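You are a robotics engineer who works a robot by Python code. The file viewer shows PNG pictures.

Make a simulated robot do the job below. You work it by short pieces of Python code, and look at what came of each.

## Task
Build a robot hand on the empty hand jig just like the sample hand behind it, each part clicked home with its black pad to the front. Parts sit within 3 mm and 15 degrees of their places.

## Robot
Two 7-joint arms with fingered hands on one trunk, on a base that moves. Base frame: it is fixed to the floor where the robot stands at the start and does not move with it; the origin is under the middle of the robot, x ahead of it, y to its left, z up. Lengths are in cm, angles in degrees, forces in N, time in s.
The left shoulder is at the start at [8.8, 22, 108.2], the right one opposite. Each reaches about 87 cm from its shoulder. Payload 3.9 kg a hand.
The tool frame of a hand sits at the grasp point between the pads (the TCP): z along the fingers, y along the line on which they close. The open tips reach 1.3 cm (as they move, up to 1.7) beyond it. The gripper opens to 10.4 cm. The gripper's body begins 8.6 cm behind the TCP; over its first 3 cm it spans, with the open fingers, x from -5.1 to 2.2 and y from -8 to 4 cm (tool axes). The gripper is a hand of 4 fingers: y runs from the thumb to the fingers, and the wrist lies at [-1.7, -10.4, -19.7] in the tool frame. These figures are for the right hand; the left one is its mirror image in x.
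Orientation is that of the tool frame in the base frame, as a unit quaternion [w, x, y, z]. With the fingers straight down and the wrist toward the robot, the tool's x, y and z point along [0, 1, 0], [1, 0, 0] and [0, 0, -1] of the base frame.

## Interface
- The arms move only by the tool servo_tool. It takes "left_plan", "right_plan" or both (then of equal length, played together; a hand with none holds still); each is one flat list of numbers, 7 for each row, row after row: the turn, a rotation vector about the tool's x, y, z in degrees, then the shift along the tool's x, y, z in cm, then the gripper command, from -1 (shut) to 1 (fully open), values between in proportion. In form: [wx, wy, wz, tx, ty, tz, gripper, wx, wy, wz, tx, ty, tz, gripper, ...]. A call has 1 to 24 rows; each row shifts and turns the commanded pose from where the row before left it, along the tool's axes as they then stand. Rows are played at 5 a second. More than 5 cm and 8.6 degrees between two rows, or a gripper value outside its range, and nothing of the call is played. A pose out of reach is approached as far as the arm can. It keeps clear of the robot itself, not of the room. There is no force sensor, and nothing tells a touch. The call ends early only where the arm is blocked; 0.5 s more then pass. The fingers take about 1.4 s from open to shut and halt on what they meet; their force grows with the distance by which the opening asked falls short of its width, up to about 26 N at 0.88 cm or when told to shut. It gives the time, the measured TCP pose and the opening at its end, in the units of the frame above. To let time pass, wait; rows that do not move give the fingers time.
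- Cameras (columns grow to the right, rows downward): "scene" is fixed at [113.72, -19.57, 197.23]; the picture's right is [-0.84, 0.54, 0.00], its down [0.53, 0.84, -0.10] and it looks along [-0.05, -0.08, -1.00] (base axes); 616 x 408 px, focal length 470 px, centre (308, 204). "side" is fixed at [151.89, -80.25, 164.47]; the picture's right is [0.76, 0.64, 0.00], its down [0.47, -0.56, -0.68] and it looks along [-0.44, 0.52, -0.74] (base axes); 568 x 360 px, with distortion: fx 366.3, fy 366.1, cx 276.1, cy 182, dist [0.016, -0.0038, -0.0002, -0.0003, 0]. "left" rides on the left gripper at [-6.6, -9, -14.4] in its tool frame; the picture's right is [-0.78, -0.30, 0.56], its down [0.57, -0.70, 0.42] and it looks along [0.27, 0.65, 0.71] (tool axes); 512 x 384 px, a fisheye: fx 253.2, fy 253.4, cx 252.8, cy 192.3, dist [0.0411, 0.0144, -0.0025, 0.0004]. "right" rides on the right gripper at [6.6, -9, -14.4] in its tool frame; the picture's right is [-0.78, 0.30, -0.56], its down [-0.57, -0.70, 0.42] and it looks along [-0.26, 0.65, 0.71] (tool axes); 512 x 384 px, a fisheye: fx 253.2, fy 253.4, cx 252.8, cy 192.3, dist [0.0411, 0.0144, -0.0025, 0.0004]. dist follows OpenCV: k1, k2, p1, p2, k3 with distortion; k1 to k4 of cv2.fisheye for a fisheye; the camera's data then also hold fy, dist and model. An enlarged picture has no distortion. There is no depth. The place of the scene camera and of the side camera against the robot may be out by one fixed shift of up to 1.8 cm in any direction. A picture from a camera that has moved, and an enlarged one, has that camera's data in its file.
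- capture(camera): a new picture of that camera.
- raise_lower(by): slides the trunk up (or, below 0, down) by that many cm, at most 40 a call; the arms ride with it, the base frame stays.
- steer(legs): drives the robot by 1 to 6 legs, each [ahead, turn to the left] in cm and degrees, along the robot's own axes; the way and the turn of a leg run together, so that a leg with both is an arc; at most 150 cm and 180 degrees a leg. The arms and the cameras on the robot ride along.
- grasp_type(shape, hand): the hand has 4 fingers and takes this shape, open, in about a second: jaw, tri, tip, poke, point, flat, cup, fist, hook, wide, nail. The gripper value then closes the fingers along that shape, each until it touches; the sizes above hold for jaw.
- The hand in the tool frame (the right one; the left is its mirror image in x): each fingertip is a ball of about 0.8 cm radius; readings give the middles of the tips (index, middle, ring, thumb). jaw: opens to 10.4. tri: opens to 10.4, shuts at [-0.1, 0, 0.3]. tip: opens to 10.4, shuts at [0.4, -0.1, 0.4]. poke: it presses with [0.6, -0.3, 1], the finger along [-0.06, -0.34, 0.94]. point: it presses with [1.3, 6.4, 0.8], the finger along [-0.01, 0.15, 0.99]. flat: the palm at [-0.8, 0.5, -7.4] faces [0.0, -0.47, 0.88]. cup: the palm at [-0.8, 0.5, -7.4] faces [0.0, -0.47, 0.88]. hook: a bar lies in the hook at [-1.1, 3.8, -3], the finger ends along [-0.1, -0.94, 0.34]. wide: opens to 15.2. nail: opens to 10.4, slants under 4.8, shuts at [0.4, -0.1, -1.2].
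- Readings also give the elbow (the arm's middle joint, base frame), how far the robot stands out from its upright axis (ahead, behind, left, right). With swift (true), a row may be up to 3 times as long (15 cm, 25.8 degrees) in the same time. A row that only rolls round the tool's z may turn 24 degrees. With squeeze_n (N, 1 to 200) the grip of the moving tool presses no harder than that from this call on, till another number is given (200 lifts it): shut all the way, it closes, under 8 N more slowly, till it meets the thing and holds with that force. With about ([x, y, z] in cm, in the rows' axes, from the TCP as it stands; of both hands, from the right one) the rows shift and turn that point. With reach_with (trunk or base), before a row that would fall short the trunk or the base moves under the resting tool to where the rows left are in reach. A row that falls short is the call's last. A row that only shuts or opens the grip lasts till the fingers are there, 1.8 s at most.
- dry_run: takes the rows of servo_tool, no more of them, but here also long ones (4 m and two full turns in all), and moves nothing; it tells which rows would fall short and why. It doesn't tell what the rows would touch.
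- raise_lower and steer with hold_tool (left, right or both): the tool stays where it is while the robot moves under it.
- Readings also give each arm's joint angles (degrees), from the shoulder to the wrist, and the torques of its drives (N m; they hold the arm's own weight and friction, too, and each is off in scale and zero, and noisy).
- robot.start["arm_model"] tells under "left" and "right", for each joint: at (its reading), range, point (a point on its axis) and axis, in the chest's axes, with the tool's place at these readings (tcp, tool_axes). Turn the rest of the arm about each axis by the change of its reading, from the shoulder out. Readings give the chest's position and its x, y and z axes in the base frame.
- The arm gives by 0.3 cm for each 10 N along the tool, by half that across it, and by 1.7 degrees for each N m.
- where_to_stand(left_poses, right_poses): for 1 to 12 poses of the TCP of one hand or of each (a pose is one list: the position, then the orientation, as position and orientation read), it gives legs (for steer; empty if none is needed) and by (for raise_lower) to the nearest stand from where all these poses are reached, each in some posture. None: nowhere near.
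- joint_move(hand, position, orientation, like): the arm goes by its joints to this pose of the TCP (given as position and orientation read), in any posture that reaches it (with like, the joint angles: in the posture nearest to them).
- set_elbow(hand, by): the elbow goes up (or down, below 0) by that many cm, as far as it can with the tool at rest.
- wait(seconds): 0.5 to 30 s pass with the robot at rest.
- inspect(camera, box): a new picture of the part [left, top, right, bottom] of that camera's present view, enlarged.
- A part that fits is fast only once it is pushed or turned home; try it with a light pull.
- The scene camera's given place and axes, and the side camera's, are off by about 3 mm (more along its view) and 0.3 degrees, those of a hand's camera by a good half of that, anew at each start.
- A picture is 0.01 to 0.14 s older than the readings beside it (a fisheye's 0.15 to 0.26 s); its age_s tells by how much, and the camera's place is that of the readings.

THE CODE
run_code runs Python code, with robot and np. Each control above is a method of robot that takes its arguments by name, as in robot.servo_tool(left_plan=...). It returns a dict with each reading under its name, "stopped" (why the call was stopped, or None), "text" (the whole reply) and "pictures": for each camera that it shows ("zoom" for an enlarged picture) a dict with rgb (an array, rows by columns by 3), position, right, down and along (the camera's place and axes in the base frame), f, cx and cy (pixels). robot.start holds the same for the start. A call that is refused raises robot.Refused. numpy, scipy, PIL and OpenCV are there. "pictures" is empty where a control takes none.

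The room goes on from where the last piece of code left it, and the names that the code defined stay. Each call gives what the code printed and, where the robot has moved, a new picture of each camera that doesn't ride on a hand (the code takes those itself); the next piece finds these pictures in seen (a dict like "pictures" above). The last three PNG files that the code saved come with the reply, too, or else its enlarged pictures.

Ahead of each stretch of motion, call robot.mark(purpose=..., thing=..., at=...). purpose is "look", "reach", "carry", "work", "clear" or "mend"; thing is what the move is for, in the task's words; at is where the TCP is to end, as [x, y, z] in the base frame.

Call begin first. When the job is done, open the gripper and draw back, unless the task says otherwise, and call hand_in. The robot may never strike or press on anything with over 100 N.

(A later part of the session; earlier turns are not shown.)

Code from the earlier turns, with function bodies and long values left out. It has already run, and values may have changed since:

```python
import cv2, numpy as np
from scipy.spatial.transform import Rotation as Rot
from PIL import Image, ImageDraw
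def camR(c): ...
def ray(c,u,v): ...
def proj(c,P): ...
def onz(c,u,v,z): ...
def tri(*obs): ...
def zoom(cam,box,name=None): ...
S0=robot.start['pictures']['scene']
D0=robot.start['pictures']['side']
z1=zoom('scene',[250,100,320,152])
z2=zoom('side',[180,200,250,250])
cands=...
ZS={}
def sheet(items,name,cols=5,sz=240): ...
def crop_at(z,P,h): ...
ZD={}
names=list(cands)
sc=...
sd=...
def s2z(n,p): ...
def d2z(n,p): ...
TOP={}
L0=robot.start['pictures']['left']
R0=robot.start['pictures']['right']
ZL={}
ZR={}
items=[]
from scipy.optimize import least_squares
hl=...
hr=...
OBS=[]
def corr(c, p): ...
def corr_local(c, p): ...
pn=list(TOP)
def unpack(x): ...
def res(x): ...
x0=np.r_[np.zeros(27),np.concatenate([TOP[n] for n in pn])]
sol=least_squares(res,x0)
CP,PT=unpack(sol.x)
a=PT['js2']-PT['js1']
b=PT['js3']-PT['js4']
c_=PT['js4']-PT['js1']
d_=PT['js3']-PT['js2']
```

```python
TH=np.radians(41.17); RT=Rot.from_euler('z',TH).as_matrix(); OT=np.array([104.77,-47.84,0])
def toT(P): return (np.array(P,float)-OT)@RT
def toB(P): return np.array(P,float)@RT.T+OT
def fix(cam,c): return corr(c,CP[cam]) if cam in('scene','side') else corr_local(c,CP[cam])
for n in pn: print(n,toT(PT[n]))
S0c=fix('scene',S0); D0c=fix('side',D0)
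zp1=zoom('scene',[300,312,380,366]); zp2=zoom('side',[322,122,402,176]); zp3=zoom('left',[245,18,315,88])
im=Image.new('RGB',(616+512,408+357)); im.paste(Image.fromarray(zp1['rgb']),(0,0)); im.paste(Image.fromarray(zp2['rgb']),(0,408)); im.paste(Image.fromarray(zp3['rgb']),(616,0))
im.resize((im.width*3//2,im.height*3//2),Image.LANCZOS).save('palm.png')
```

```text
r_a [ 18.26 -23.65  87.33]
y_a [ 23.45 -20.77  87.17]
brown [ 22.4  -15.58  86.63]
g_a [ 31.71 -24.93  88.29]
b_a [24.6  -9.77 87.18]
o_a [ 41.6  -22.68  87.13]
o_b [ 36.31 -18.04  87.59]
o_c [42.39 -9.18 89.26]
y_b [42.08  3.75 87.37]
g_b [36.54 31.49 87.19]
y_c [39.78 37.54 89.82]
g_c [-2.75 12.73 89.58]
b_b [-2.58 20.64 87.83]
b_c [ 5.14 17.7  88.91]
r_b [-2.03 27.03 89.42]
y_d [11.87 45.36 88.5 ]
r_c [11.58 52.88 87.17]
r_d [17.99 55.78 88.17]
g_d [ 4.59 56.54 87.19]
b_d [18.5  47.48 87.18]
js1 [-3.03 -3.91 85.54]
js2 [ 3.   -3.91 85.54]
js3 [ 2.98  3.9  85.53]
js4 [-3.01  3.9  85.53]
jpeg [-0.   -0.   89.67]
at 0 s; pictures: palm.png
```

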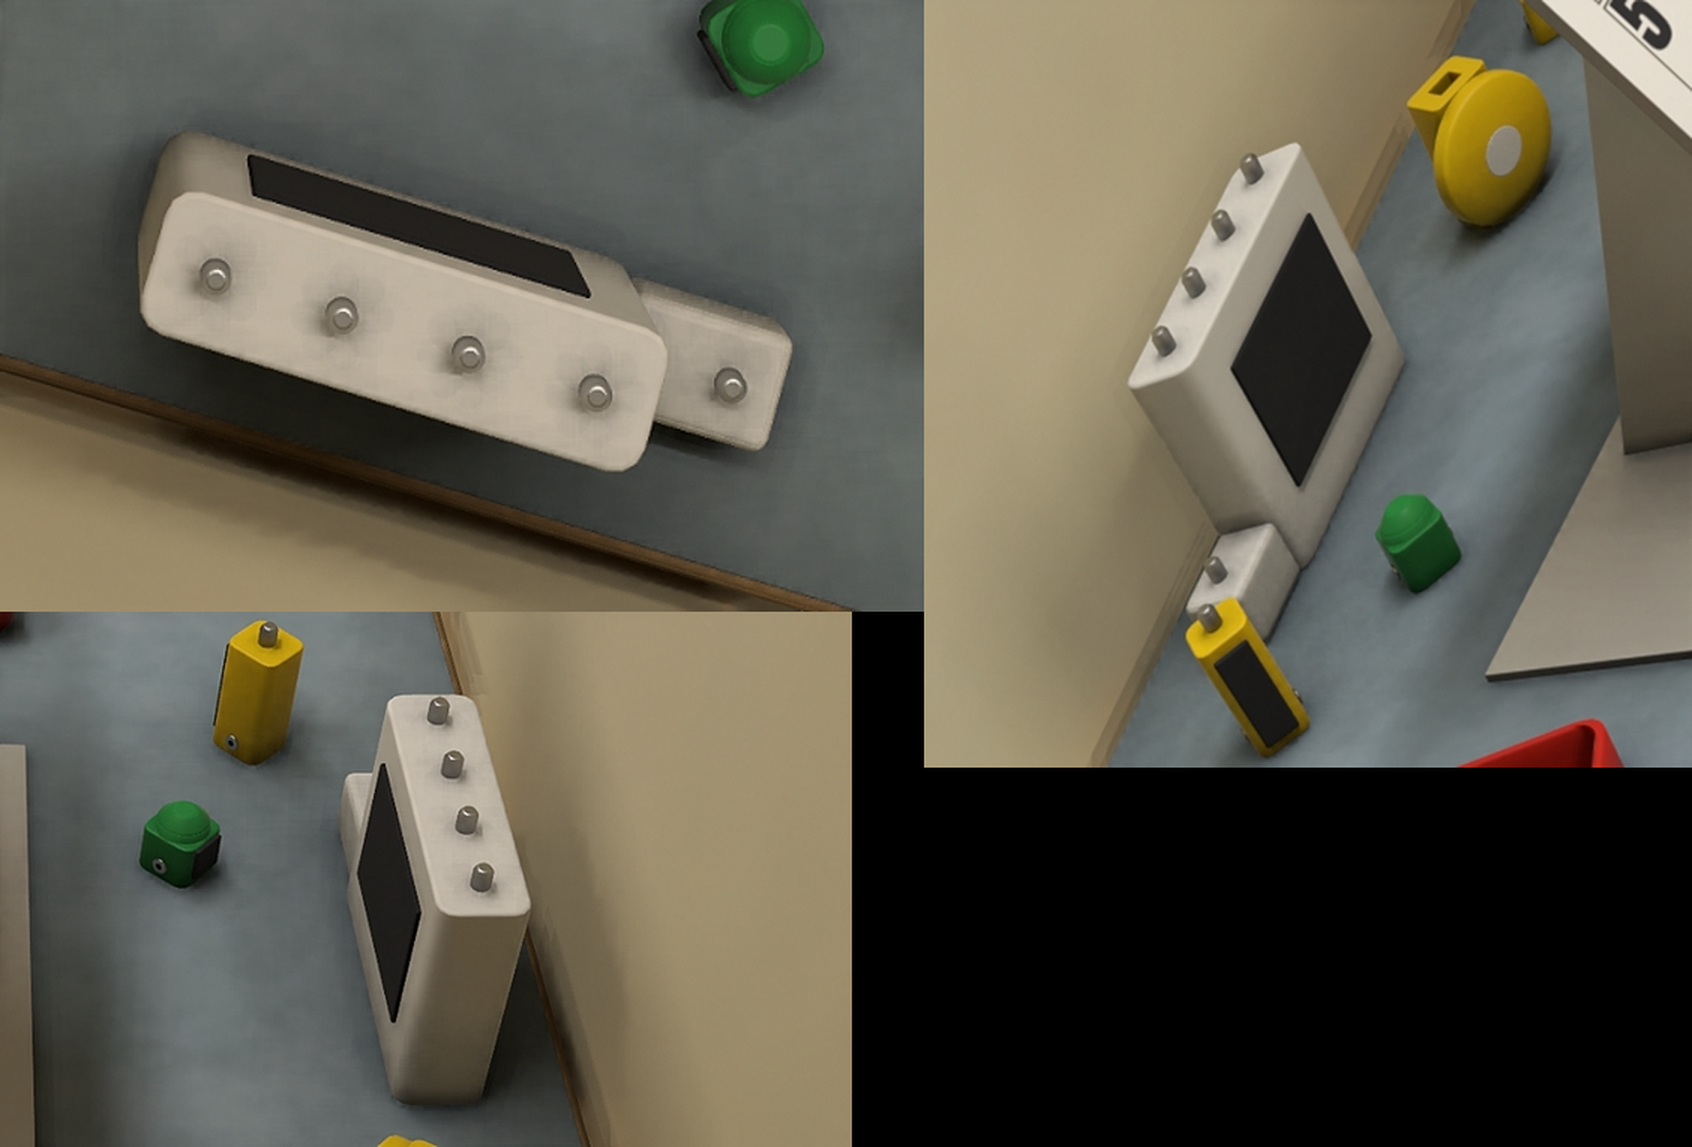

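```python
c1,c2,c3=fix('scene',zp1),fix('side',zp2),fix('left',zp3)
def q(p,ox=0,oy=0): return ((p[0]+.5)/1.5-.5-ox,(p[1]+.5)/1.5-.5-oy)
PP={}
for n,a,b,c in [('p_b',(215,279),(485,870),(1250,159)),('p_g',(342,316),(469,812),(1219,215)),('p_y',(469,356),(454,756),(1189,273)),('p_r',(596,395),(440,703),(1160,332)),('p_o',(732,388),None,(1213,563))]:
    ob=[(c1,*q(a)),(c3,*q(c,616,0))]+([(c2,*q(b,0,408))] if b else [])
    P,e=tri(*ob); PP[n]=toT(P); print(n,toT(P),np.round(e,2))
for n,a in [('tl',(170,192)),('bl',(138,325)),('br',(634,478)),('tr',(672,335))]:
    print(n,toT(onz(c1,*q(a),PP['p_b'][2]-0.65)))
for n,a in [('thumb f',(794,333)),('thumb b',(764,454))]:
    print(n,toT(onz(c1,*q(a),PP['p_o'][2]-0.65)))
print('edge',toT(onz(c1,*q((0,372)),85)),toT(onz(c1,*q((800,606)),85)))
print('front edge',toT(onz(S0c,172,66,85)),toT(onz(S0c,615,193,85)), 'back corner',toT(onz(S0c,100,286,85)))
zs1=zoom('scene',[150,215,253,283]); zs2=zoom('side',[300,175,400,280])
a1,a2=fix('scene',zs1),fix('side',zs2)
for n,a,b in [('b',(94,168),(308,144)),('g',(160,191),(306,96)),('y',(228,213),(301,60)),('r',(313,234),(291,37))]:
    P,e=tri((a1,*a),(a2,*b)); print('sample tip',n,toT(P),np.round(e,2))
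for a in [(272,109),(460,164),(415,312),(226,257)]: print(toT(onz(a1,*a,85.54)))
zc1=zoom('scene',[200,150,440,310]); zc2=zoom('side',[230,50,350,250])
```

```text
p_b [43.18 21.61 93.54] [0.02 0.06 0.08]
p_g [43.18 24.13 93.58] [0.05 0.03 0.06]
p_y [43.2  26.65 93.58] [0.05 0.03 0.05]
p_r [43.22 29.15 93.56] [0.04 0.03 0.05]
p_o [43.24 32.51 87.67] [0.01 0.01]
tl [41.94 20.36 92.89]
bl [44.5  20.46 92.89]
br [44.58 30.32 92.89]
tr [41.82 30.3  92.89]
thumb f [41.96 33.53 87.02]
thumb b [44.42 33.58 87.02]
edge [47.56 18.44 85.  ] [47.45 35.44 85.  ]
front edge [ -8.19 -30.76  85.  ] [-7.77 81.19 85.  ] back corner [ 47.76 -30.48  85.  ]
sample tip b [ 32.43 -12.46 105.99] [0.01 0.01]
sample tip g [ 32.49  -9.84 107.25] [0.05 0.05]
sample tip y [ 32.52  -7.43 107.72] [0.04 0.04]
sample tip r [ 32.44  -4.82 106.9 ] [0.04 0.04]
[ 29.56 -12.49  85.54]
[29.55 -4.68 85.54]
[35.6  -4.66 85.54]
[ 35.63 -12.46  85.54]
at 0 s; pictures: 079_zoom.png, 080_zoom.png, 081_zoom.png
```

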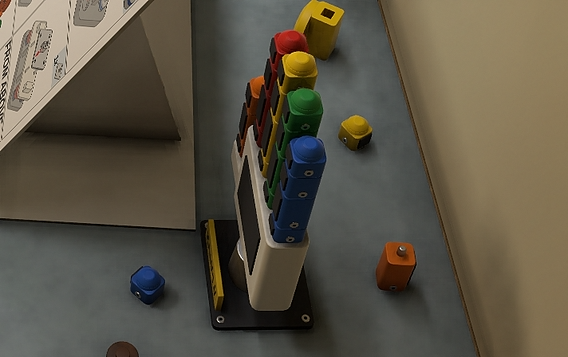

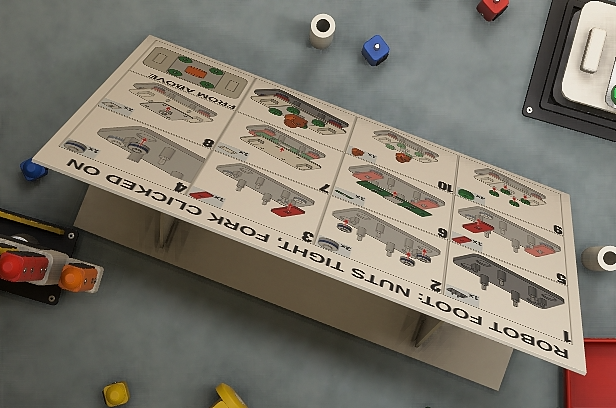

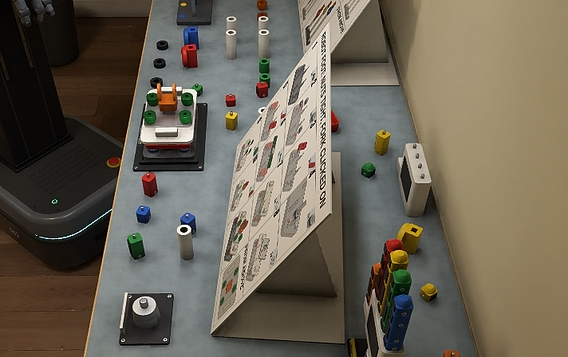

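```python
b1,b2=fix('scene',zc1),fix('side',zc2)
for n,a,b in [('card bottom right',(150,36),(211,334)),('card top right',(32,161),(331,212)),('card top left',(586,374),(326,27)),('card bottom left',(569,194),(238,152)),('base back left',(499,390),(340,152)),
              ('white tube',(322,27),(184,229)),('fork',(0,0),(0,0))][:-1]:
    P,e=tri((b1,*a),(b2,*b)); print(n,toT(P),np.round(e,2))
print('base back right',toT(onz(b1,74,224,85.3)))
for n,a,zz in [('tube2',(439,251),91),('greentube1',(501,273),88),('greentube2',(523,279),88),('yellow signal',(286,313),89),('yellow signal disc',(295,309),90),('scrap tl',(421,283),87),('scrap br',(461,313),87),('foot a',(418,146),85.5),('foot b',(404,195),85.5),('foot c',(485,217),85.5),('foot d',(495,167),85.5),('fork',(463,173),95),
   ('card2 bl',(490,310),85.5),('tubeA',(565,259),93),('tubeB',(558,288),93),('sig red',(553,218),89),('ring',(525,182),86)]:
    print(n,toT(onz(S0c,*a,zz)))
z=zoom('side',[380,250,470,360]); z_=zoom('scene',[90,250,190,330]); z__=zoom('side',[200,85,290,165])
```

```text
card bottom right [ 9.52 -3.05 85.58] [0.01 0.01]
card top right [ 24.54  -4.36 111.71] [0.01 0.01]
card top left [ 27.81  37.82 110.57] [0.17 0.17]
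card bottom left [12.91 39.04 84.07] [0.19 0.19]
base back left [32.1  37.22 85.34] [0.04 0.04]
white tube [ 5.21 12.44 91.22] [0.07 0.07]
base back right [28.46 -4.73 85.3 ]
tube2 [17.93 42.59 91.  ]
greentube1 [18.58 58.3  88.  ]
greentube2 [18.49 63.47 88.  ]
yellow signal [40.93 13.47 89.  ]
yellow signal disc [39.38 15.17 90.  ]
scrap tl [25.91 41.5  87.  ]
scrap br [29.92 52.06 87.  ]
foot a [-5.54 32.79 85.5 ]
foot b [ 6.93 32.64 85.5 ]
foot c [ 6.64 52.5  85.5 ]
foot d [-5.73 51.88 85.5 ]
fork [ 0.27 42.3  95.  ]
card2 bl [27.41 58.89 85.5 ]
tubeA [12.04 69.07 93.  ]
tubeB [18.61 69.02 93.  ]
sig red [ 3.11 66.39 89.  ]
ring [-4.06 59.45 86.  ]
at 0 s; pictures: 082_zoom.png, 083_zoom.png, 084_zoom.png
```

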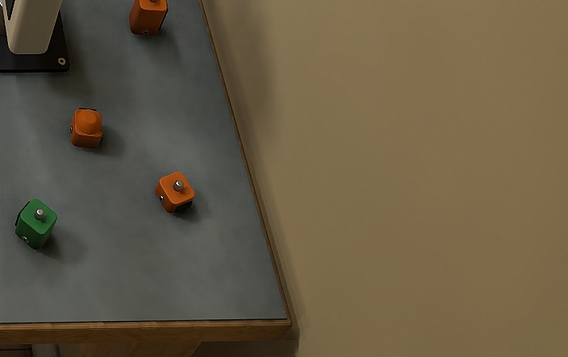

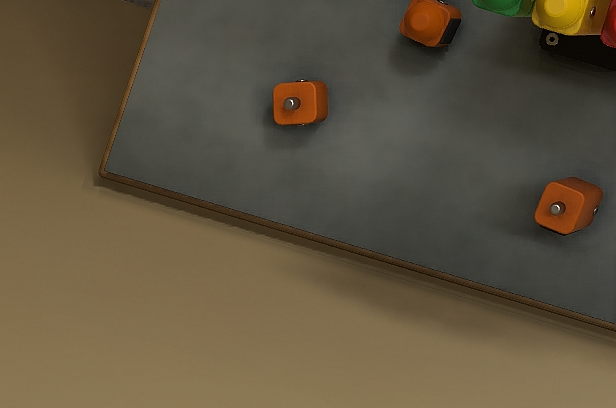

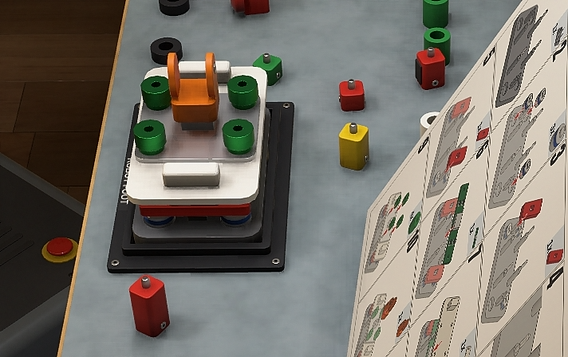

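```python
za=zoom('side',[0,0,230,210]); zb=zoom('scene',[480,0,616,190]); zc=zoom('scene',[0,130,130,260])
print(za['rgb'].shape,zb['rgb'].shape)
```

```text
(357, 568, 3) (408, 616, 3)
at 0 s; pictures: 085_zoom.png, 086_zoom.png, 087_zoom.png
```

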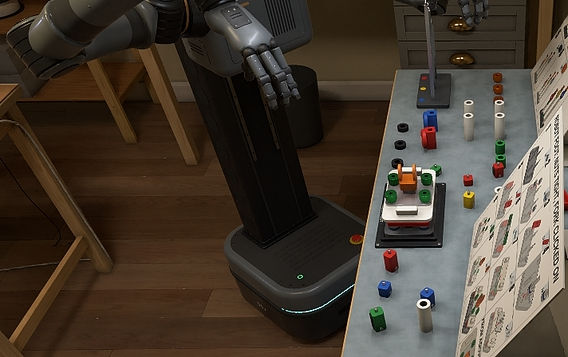

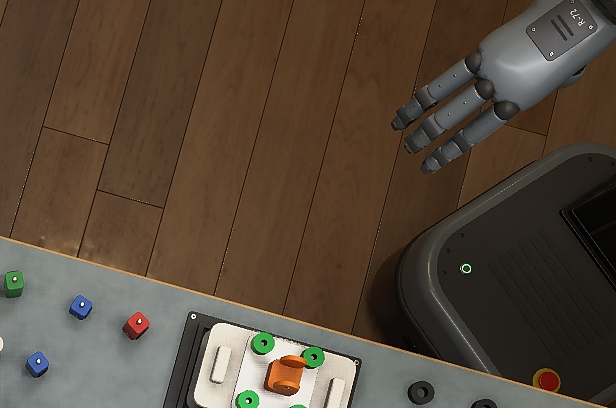

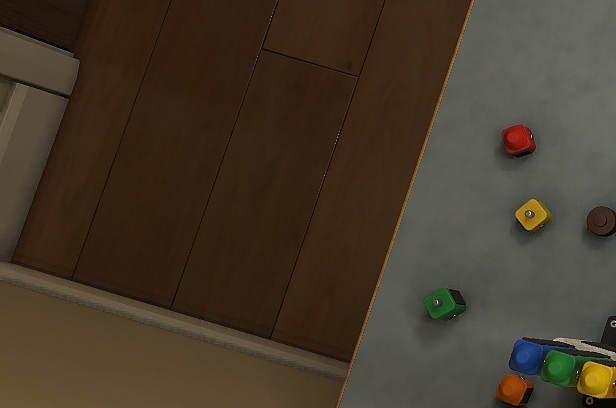

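```python
ca,cb,cc=fix('side',za),fix('scene',zb),fix('scene',zc)
print('skirt floor',toT(onz(cc,15,263,0)),toT(onz(cc,348,361,0)))
for h in (6,8,10,12): print('skirt top/wall',h,toT(onz(cc,0,283,h)),toT(onz(cc,343,381,h)))
print('side wall floor',toT(onz(cc,15,263,0)),toT(onz(cc,68,100,0)))
P,e=tri((ca,300,277),(cb,466,268)); print('green led',P,e)
P2,e=tri((ca,356,239),(cb,546,379)); print('estop',P2,e)
P3,e=tri((ca,264,248),(cb,560,213)); print('column front right foot',P3,e)
h=P[2]
for p in [(399,270),(405,250),(420,235),(550,155),(575,145),(600,143),(430,345),(410,320)]: print('base outline',onz(cb,*p,h-4))
for p in [(317,214),(243,230)]: print('column',onz(ca,*p,P3[2]))
print('other table leg',toT(onz(ca,105,270,0)),toT(onz(ca,192,163,0)),toT(onz(ca,18,84,75)), 'bin',toT(onz(ca,300,145,0)))
print('robot',toT([0,0,0]))
Image.fromarray(D0['rgb']).resize((1704,1080),Image.LANCZOS).save('side_big.png')
```

```text
skirt floor [  46.69 -113.04    0.  ] [ 46.59 -65.84   0.  ]
skirt top/wall 6 [  49.08 -110.13    6.  ] [ 48.6  -63.18   6.  ]
skirt top/wall 8 [  48.84 -108.82    8.  ] [ 48.37 -62.37   8.  ]
skirt top/wall 10 [  48.6  -107.52   10.  ] [ 48.14 -61.55  10.  ]
skirt top/wall 12 [  48.37 -106.21   12.  ] [ 47.9  -60.74  12.  ]
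side wall floor [  46.69 -113.04    0.  ] [  23.76 -113.75    0.  ]
green led [ 14.54 -11.77  24.9 ] [0.07099557585316034, 0.07099557585316386]
estop [14.77 11.5  25.55] [0.016095836134789286, 0.016095836134787843]
column front right foot [ -4.89 -11.09  25.42] [0.2715361355857222, 0.27153613558572925]
base outline [ 22.54 -17.69  20.9 ]
base outline [ 19.53 -20.11  20.9 ]
base outline [ 15.68 -20.91  20.9 ]
base outline [-12.63 -20.39  20.9 ]
base outline [-17.52 -19.47  20.9 ]
base outline [-21.54 -17.34  20.9 ]
base outline [25.75 -3.63 20.9 ]
base outline [26.13 -9.21 20.9 ]
column [-5.92 11.55 25.42]
column [-18.34 -10.34  25.42]
other table leg [-129.5   116.88    0.  ] [-118.42  186.81    0.  ] [-120.27  116.52   75.  ] bin [-72.2  200.82   0.  ]
robot [-47.37 104.98   0.  ]
at 0 s; pictures: side_big.png
```

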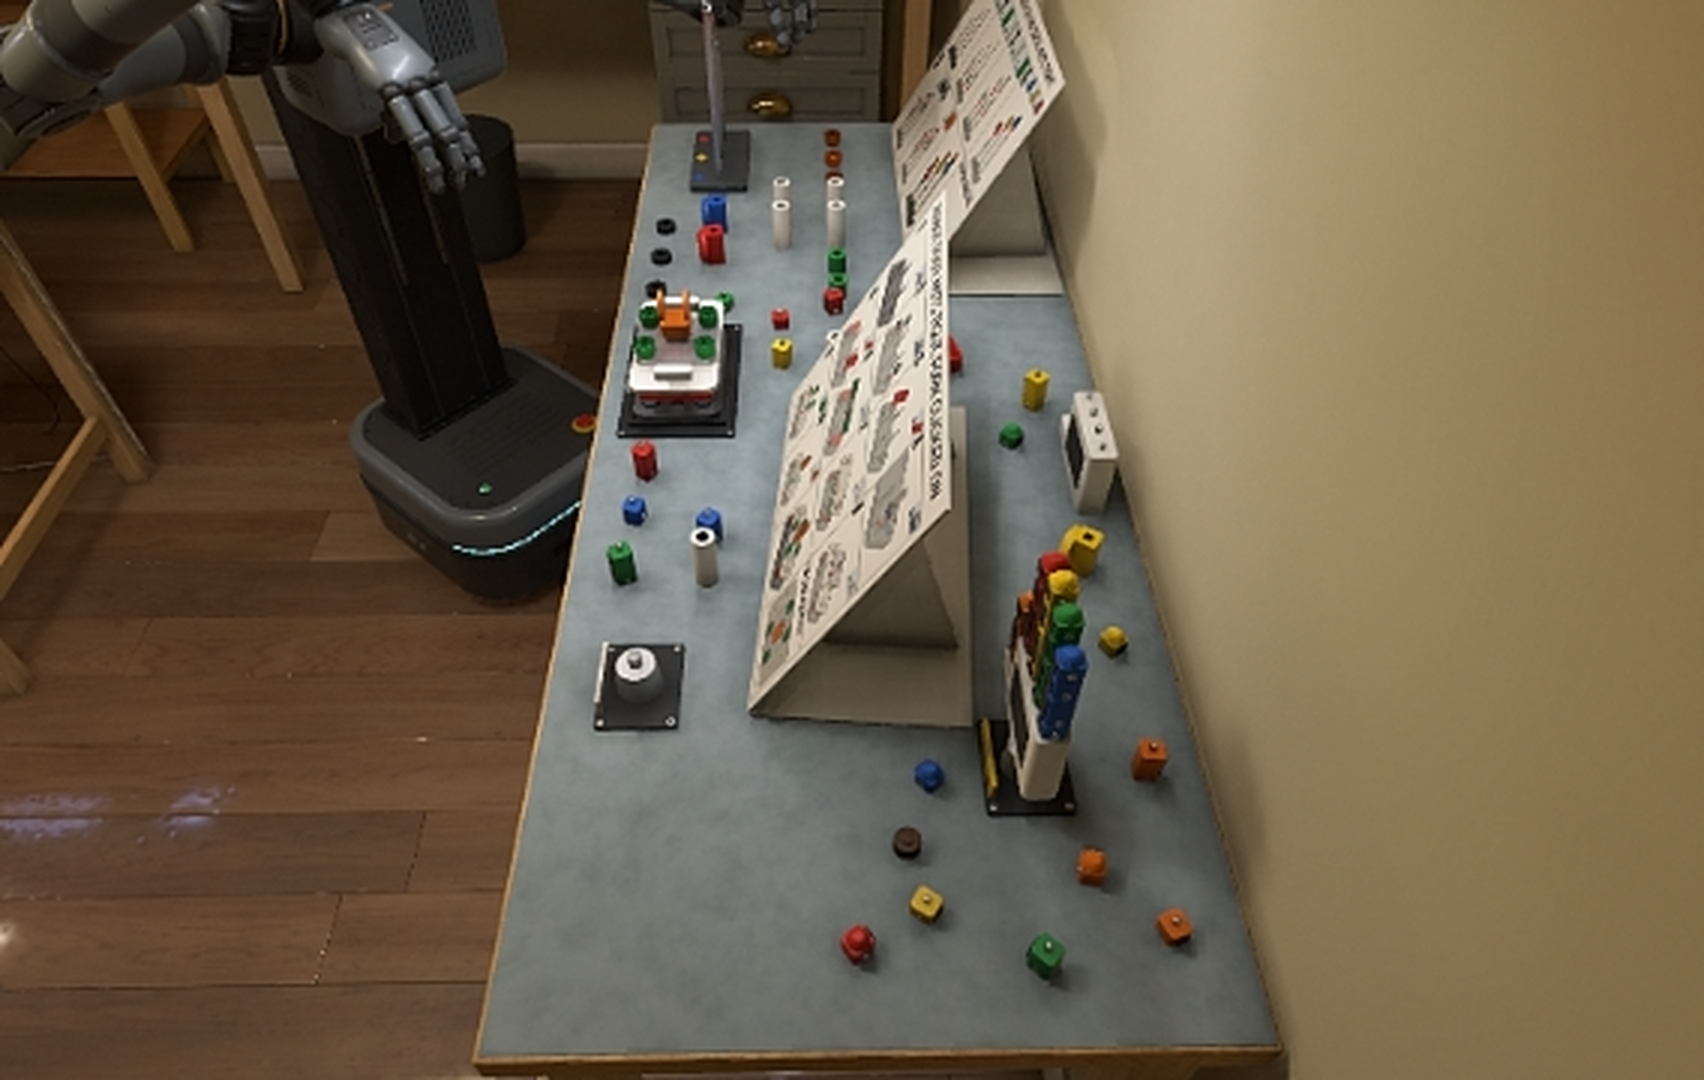

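```python
from scipy.ndimage import map_coordinates, gaussian_filter
from scipy.optimize import minimize
ZT=85.0
def camT(c):
    d=dict(c); d['position']=toT(c['position'])
    for k in ('right','down','along'): d[k]=np.array(c[k])@RT
    return d
def fx(cam,c): return camT(fix(cam,c))
def rsq(a,b,r,n=5):
    pts=[]
    for k,(sx,sy) in enumerate([(1,1),(-1,1),(-1,-1),(1,-1)]):
        for t in np.linspace(0,np.pi/2,n):
            pts.append([sx*(a-r)+r*np.cos(t+k*np.pi/2),sy*(b-r)+r*np.sin(t+k*np.pi/2)])
    return np.array(pts)
def prism(xy,z0,z1): return np.r_[np.c_[xy,np.full(len(xy),z0)],np.c_[xy,np.full(len(xy),z1)]]
def circ(r,n=20): t=np.linspace(0,2*np.pi,n,endpoint=False); return np.c_[r*np.cos(t),r*np.sin(t)]
# link frame: origin bottom centre, +x = pad direction
PARTS={}
for n in names:
    if n=='brown': continue
    P=toT(PT[n]); tip=n in('r_a','b_a','o_b','y_b','g_b')
    PARTS[n]=dict(xy=P[:2].copy(),top=P[2],tip=tip,h=(P[2]-ZT-0.6))
# rough pad directions in the scene picture (dx,dy)
padpx={'r_a':(0.3,1),'y_a':(-0.7,0.7),'g_a':(0.85,-0.5),'b_a':(0.85,-0.55),'o_a':(-1,0.03),'o_b':(0.93,0.37),'o_c':(-0.37,0.93),'y_b':(-0.96,0.27),'g_b':(-0.85,0.52),'y_c':(0.85,-0.52),'g_c':(-0.14,-1),'b_b':(0.83,0.55),'b_c':(0.62,0.78),'r_b':(0.7,0.7),'y_d':(0.76,0.65),'r_c':(0.98,0.17),'b_d':(0.33,-0.94),'r_d':(-0.03,-1),'g_d':(0.68,0.73)}
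for n,p in PARTS.items():
    c=fx('scene',ZS[n]); u,v=proj(c,[*p['xy'],p['top']])[0]
    d=onz(c,u+30*padpx[n][0],v+30*padpx[n][1],p['top'])[:2]-p['xy']
    p['yaw']=np.degrees(np.arctan2(d[1],d[0]))
def wire_link(h,tip=False,w=1.0):
    segs=[]
    o=rsq(w,w,0.35)
    for z in (0,h): segs.append(np.c_[np.r_[o,o[:1]],np.full(len(o)+1,z)])
    segs.append(np.array([[w+.18,-.68,.25],[w+.18,.68,.25],[w+.18,.68,h-.25],[w+.18,-.68,h-.25],[w+.18,-.68,.25]]))
    if not tip:
        o=circ(.19); segs.append(np.c_[np.r_[o,o[:1]],np.full(len(o)+1,h+.6)])
    return segs
def draw(c,segs,M,t,im=None,col=(255,0,255),s=1):
    if im is None: im=cv2.resize(c['rgb'],None,fx=s,fy=s,interpolation=cv2.INTER_CUBIC)
    for sg in segs:
        uv=(proj(c,sg@M.T+t)+.5)*s-.5
        cv2.polylines(im,[np.round(uv*16).astype(np.int32)],False,col,1,cv2.LINE_AA,4)
    return im
def Rz(a): return Rot.from_euler('z',a,degrees=True).as_matrix()
items=[]
for n,p in PARTS.items():
    h=p['h'] if not p['tip'] else p['top']-ZT-0.85
    for cam,Z,hh in (('scene',ZS,100),('side',ZD,130)):
        c=fx(cam,Z[n]); im=draw(c,wire_link(h,p['tip']),Rz(p['yaw']),np.r_[p['xy'],ZT],s=2)
        H,W=im.shape[:2]; items.append((n,im[H//2-2*hh:H//2+2*hh,W//2-2*hh:W//2+2*hh]))
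    print(n,p['xy'],round(p['yaw']),round(h,2))
sheet(items[:20],'ov1.png',5,300); sheet(items[20:],'ov2.png',5,300)
```

```text
r_a [ 18.26 -23.65] 34 1.48
y_a [ 23.45 -20.77] -28 1.57
g_a [ 31.71 -24.93] 137 2.69
b_a [24.6  -9.77] 139 1.33
o_a [ 41.6  -22.68] -72 1.53
o_b [ 36.31 -18.04] 85 1.74
o_c [42.39 -9.18] -4 3.66
y_b [42.08  3.75] -58 1.52
g_b [36.54 31.49] -43 1.34
y_c [39.78 37.54] 137 4.22
g_c [-2.75 12.73] -156 3.98
b_b [-2.58 20.64] 72 2.23
b_c [ 5.14 17.7 ] 54 3.31
r_b [-2.03 27.03] 60 3.82
y_d [11.87 45.36] 65 2.9
r_c [11.58 52.88] 96 1.57
b_d [18.5  47.48] 175 1.58
r_d [17.99 55.78] -165 2.57
g_d [ 4.59 56.54] 58 1.59
at 0 s; pictures: ov1.png, ov2.png
```

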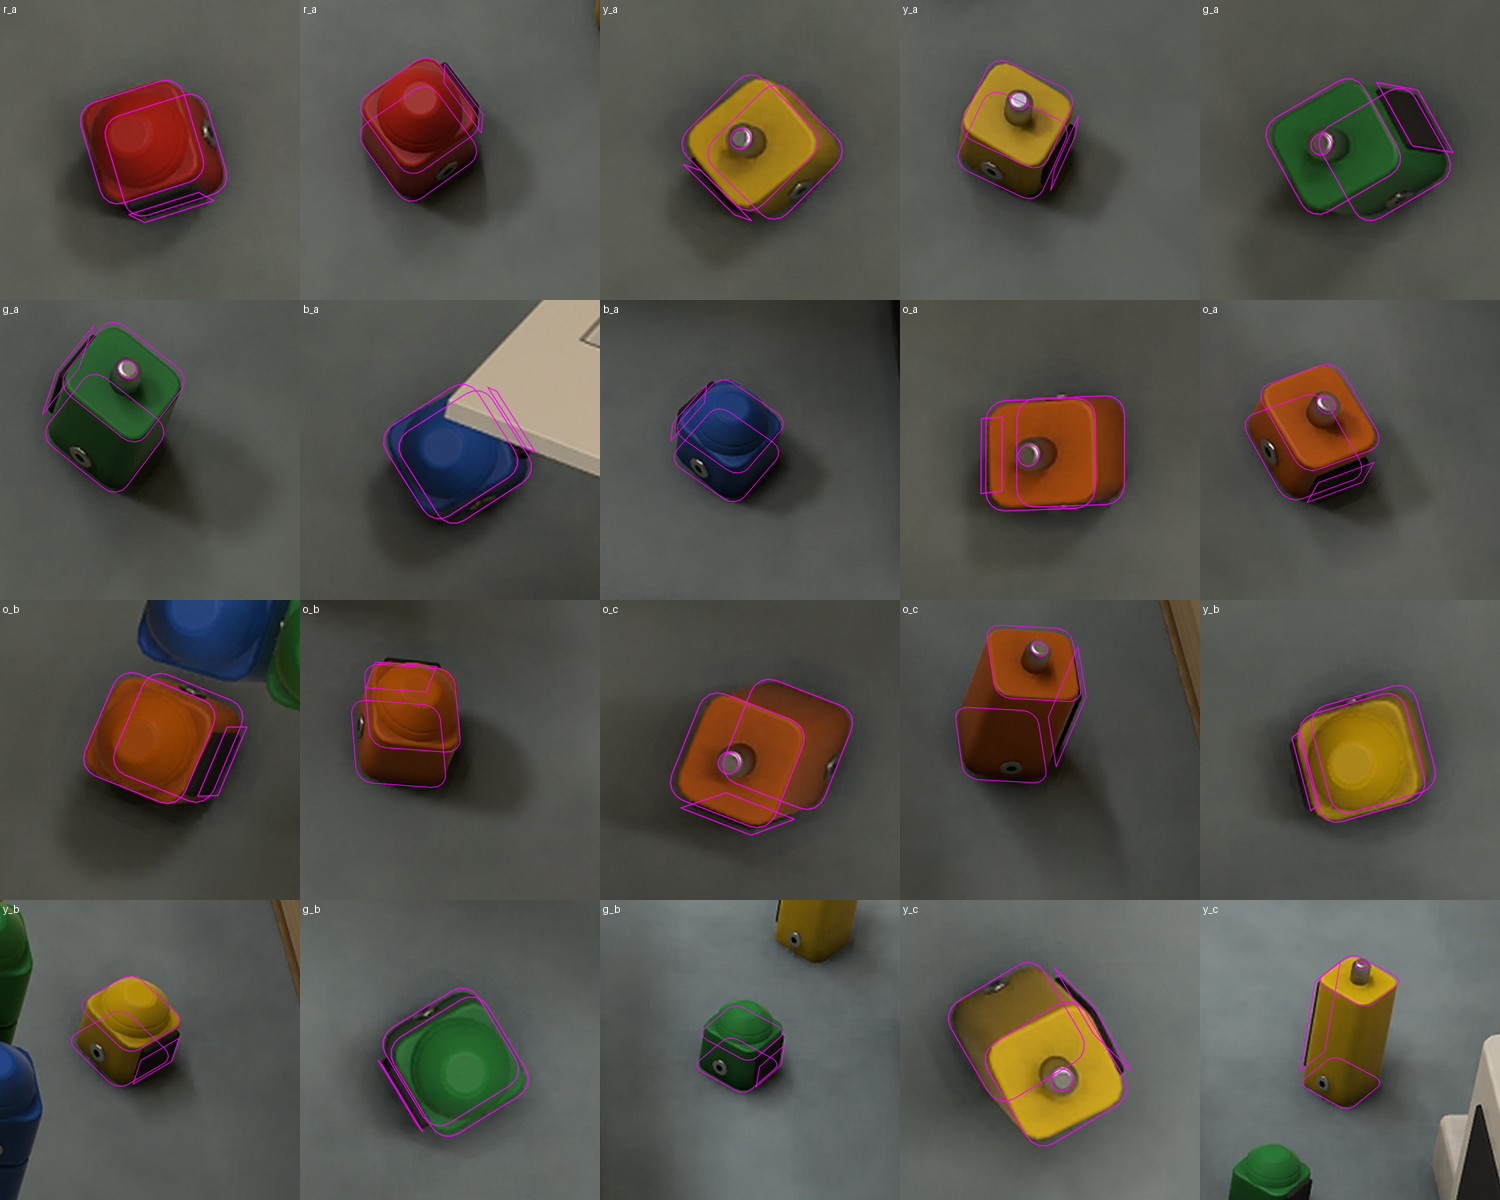

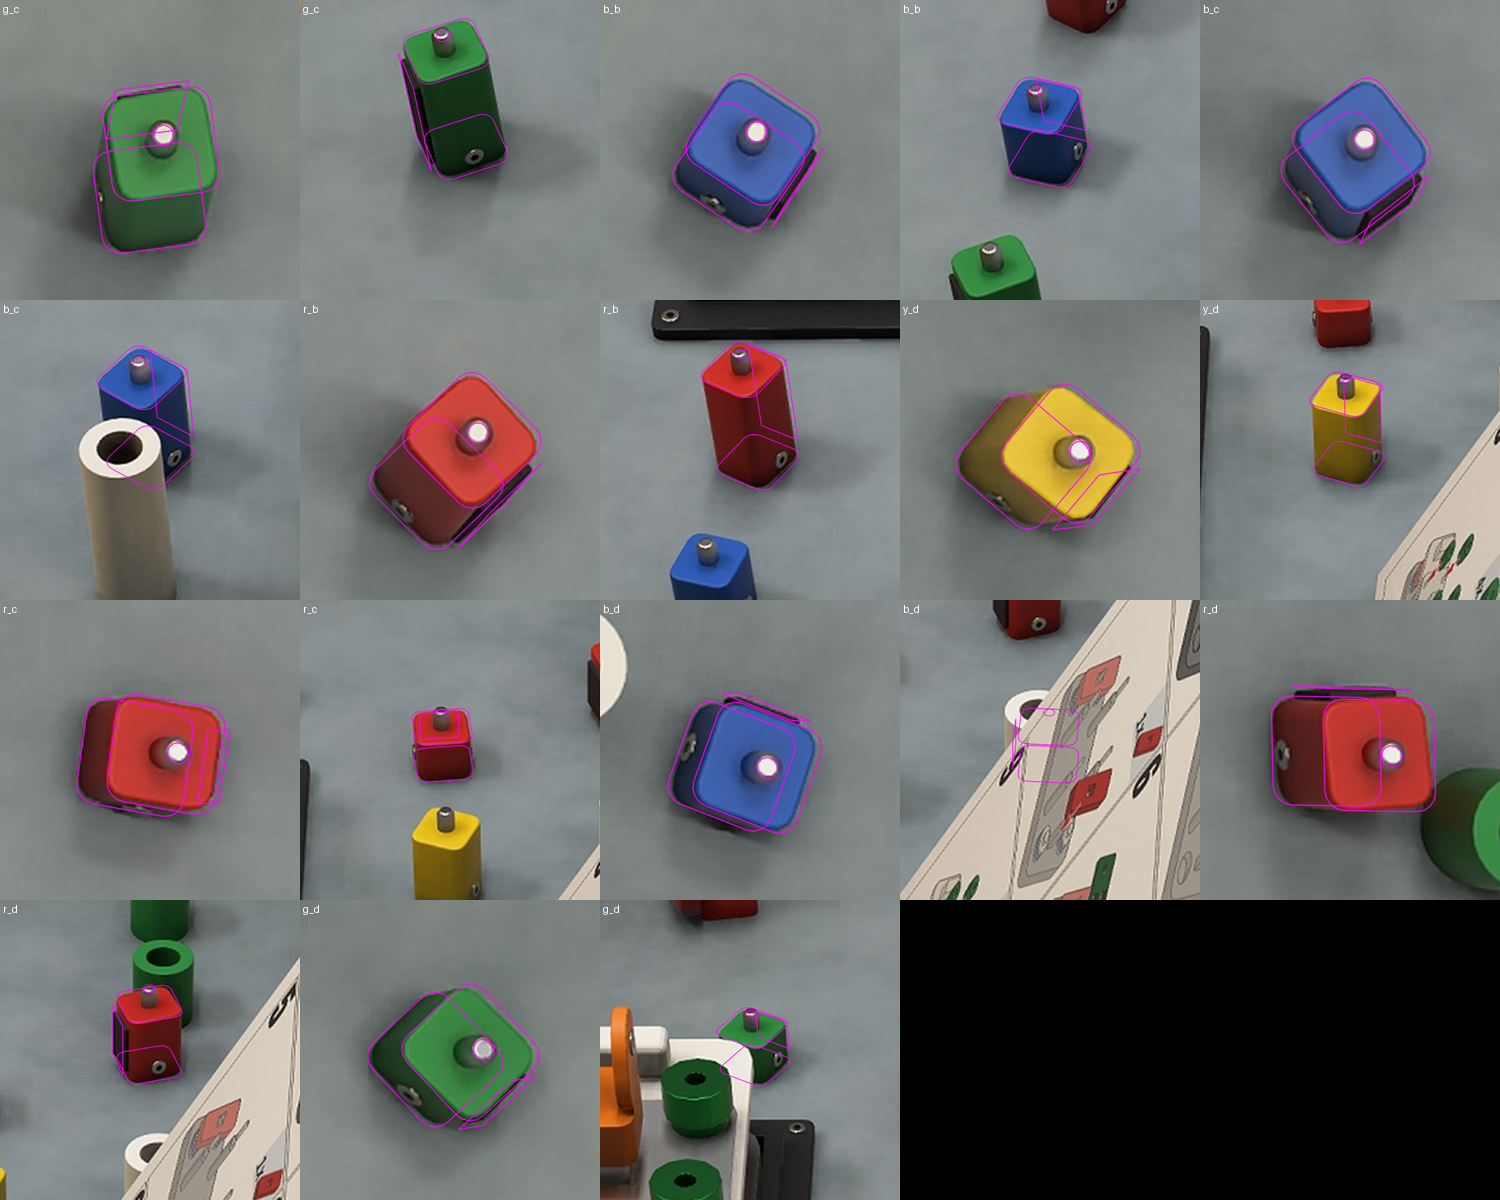

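```python
AM=robot.start['arm_model']
def rotm(a,t):
    x,y,z=a; K=np.array([[0,-z,y],[z,0,-x],[-y,x,0]]); return np.eye(3)+np.sin(t)*K+(1-np.cos(t))*K@K
class Arm:
    def __init__(s,h):
        m=AM[h]; s.h=h; s.q0=np.array(m['at']); s.rng=np.array(m['range'],float); s.p=np.array(m['point']); a=np.array(m['axis']); s.a=a/np.linalg.norm(a,axis=1)[:,None]
        s.tcp=np.array(m['tcp']); U,_,V=np.linalg.svd(np.array(m['tool_axes']).T); s.R0=U@V
    def fk(s,q,full=False):
        R=np.eye(3); t=np.zeros(3); P=[];A=[];F=[]
        for i in range(7):
            P.append(R@s.p[i]+t); A.append(R@s.a[i])
            Ri=rotm(s.a[i],np.radians(q[i]-s.q0[i])); t=t+R@(s.p[i]-Ri@s.p[i]); R=R@Ri; F.append((R,t))
        if full: return R@s.tcp+t,R@s.R0,np.array(P),np.array(A),F
        return R@s.tcp+t,R@s.R0
ARM={h:Arm(h) for h in('left','right')}
for h,a in ARM.items():
    p,R,P,A,F=a.fk(np.zeros(7),True); print(h,'zero pose',p); print(np.c_[P,A]); print(R)
    print('lengths',np.linalg.norm(P[3]-P[1]),np.linalg.norm(P[5]-P[3]))
# sample check
SJ=np.array([32.58,-8.57])
FING={'b':(['b_d','b_c','b_b','b_a'],-3.78),'g':(['g_d','g_c','g_a','g_b'],-1.26),'y':(['y_a','y_c','y_d','y_b'],1.26),'r':(['r_c','r_b','r_d','r_a'],3.78),'o':(['o_a','o_c','o_b'],7.12)}
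zs3=zoom('side',[318,185,378,260]); zs4=zoom('scene',[160,232,245,272])
ims=[]
for cam,z in (('side',zs3),('scene',zs4)):
    c=fx(cam,z); im=cv2.resize(c['rgb'],None,fx=2,fy=2,interpolation=cv2.INTER_CUBIC)
    for f,(ns,y) in FING.items():
        zt=88.5+(7.95 if f!='o' else 2.05)
        for n in ns:
            p=PARTS[n]; h=p['h']
            for sy in (-1,1):
                if (cam=='side')==(sy<0):
                    u,v=(proj(c,[SJ[0],SJ[1]+y+sy*0.98,zt+0.5])[0]+.5)*2-.5; cv2.circle(im,(int(u),int(v)),4,(255,0,255),1)
            zt+=h
        print(f,'top',zt+0.6)
    ims.append(im)
Image.fromarray(ims[0]).save('s1.png'); Image.fromarray(ims[1]).save('s2.png')
```

```text
left zero pose [  3.53  26.79 -84.97]
[[  6.98  15.36   0.01   0.    -0.96  -0.3 ]
 [  6.98  22.3    0.01   1.     0.     0.  ]
 [  6.98  22.3   -8.68  -0.     0.     1.  ]
 [  9.97  22.3  -28.91  -0.    -1.    -0.  ]
 [  6.99  22.31 -39.82  -0.    -0.     1.  ]
 [  7.    28.46 -62.99  -0.    -1.    -0.  ]
 [  7.01  28.46 -68.49  -0.    -0.     1.  ]]
[[ 0.   0.8 -0.6]
 [ 1.  -0.   0. ]
 [ 0.  -0.6 -0.8]]
lengths 29.074611946886407 34.757310323908406
right zero pose [  3.51 -26.75 -84.96]
[[  6.98 -15.35   0.01  -0.    -0.96   0.3 ]
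 [  6.98 -22.3    0.01  -1.     0.    -0.  ]
 [  6.98 -22.29  -8.66   0.     0.    -1.  ]
 [  9.97 -22.3  -28.9   -0.    -1.    -0.  ]
 [  6.99 -22.29 -39.81   0.     0.    -1.  ]
 [  6.99 -28.44 -62.98   0.    -1.    -0.  ]
 [  6.99 -28.44 -68.48   0.     0.    -1.  ]]
[[ 0.   0.8 -0.6]
 [ 1.   0.   0. ]
 [ 0.  -0.6 -0.8]]
lengths 29.068089718740662 34.75926730065265
b top 105.74047007846764
g top 106.90713469068986
y top 107.50996435160106
r top 106.73199812716983
o top 98.3326865338347
b top 105.74047007846764
g top 106.90713469068986
y top 107.50996435160106
r top 106.73199812716983
o top 98.3326865338347
at 0 s; pictures: s1.png, s2.png
```

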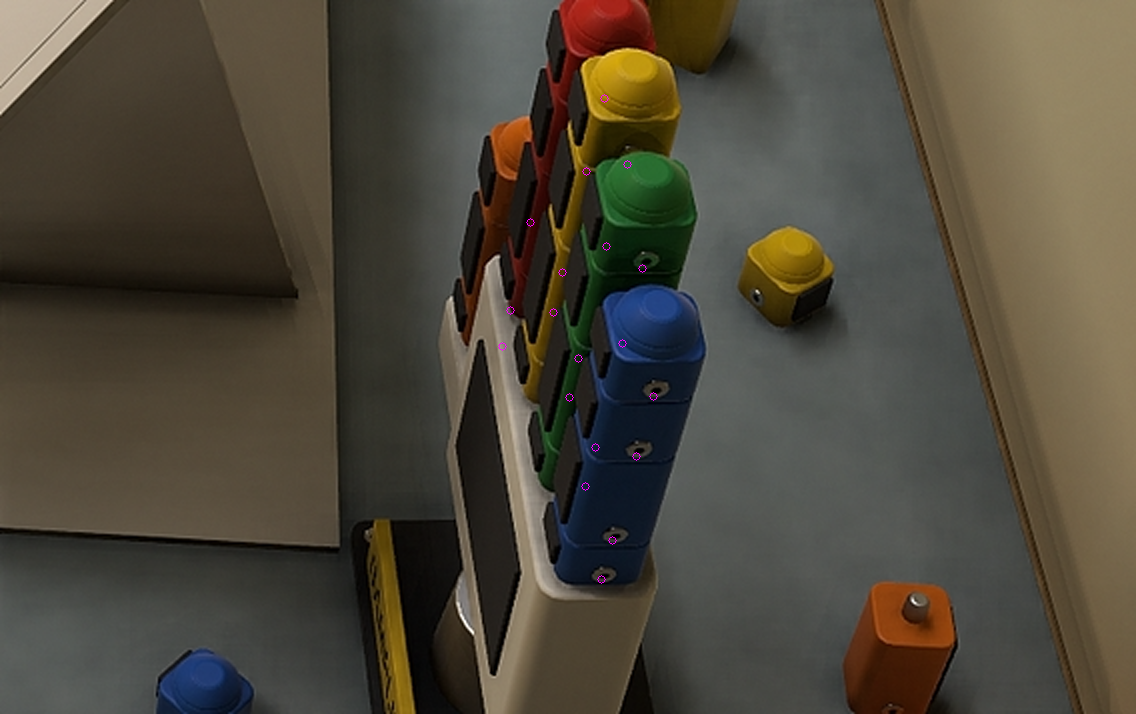

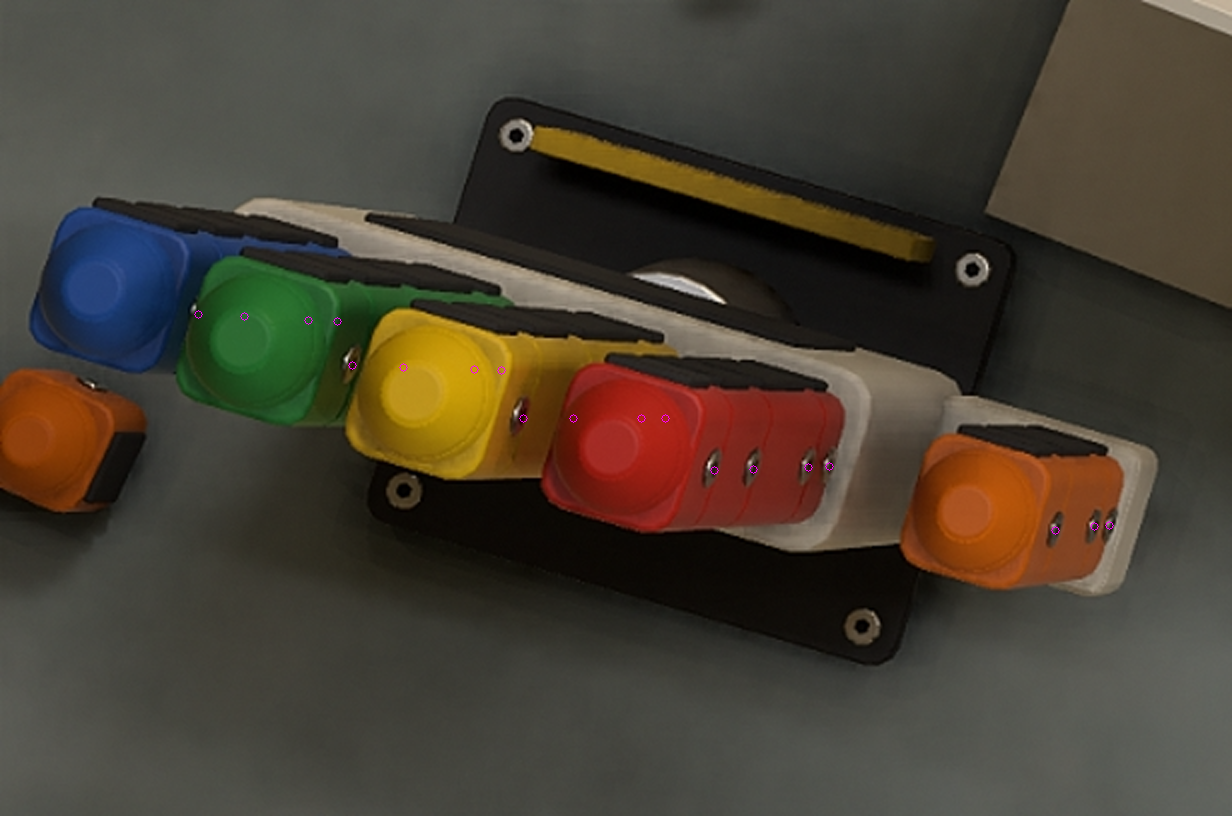

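```python
zh1=zoom('side',[60,0,190,82]); zh2=zoom('scene',[495,0,616,85]); 
zh3=zoom('left',[370,200,512,384]); zh4=zoom('right',[0,150,160,384])
rp=np.array(robot.start['right_position'])
def quatR(q): return Rot.from_quat([q[1],q[2],q[3],q[0]]).as_matrix()
Rr=quatR(robot.start['right_orientation'])
ims=[]
for cam,z in (('side',zh1),('scene',zh2)):
    c=fix(cam,z); im=cv2.resize(c['rgb'],None,fx=2,fy=2,interpolation=cv2.INTER_CUBIC)
    pts=list(robot.start['right_fingertips'])+[[0,0,0],[-1.7,-10.4,-19.7],[-1.7,-7.1,-15.3],[6.6,-9,-14.4]]
    for p in pts:
        u,v=(proj(c,Rr@np.array(p)+rp)[0]+.5)*2-.5; cv2.circle(im,(int(u),int(v)),4,(255,0,255),1)
    Image.fromarray(im).save(f'h_{cam}.png')
Image.fromarray(np.hstack([zh3['rgb'],zh4['rgb']])).save('h_other.png')
```

```text
at 0 s; pictures: h_side.png, h_scene.png, h_other.png
```

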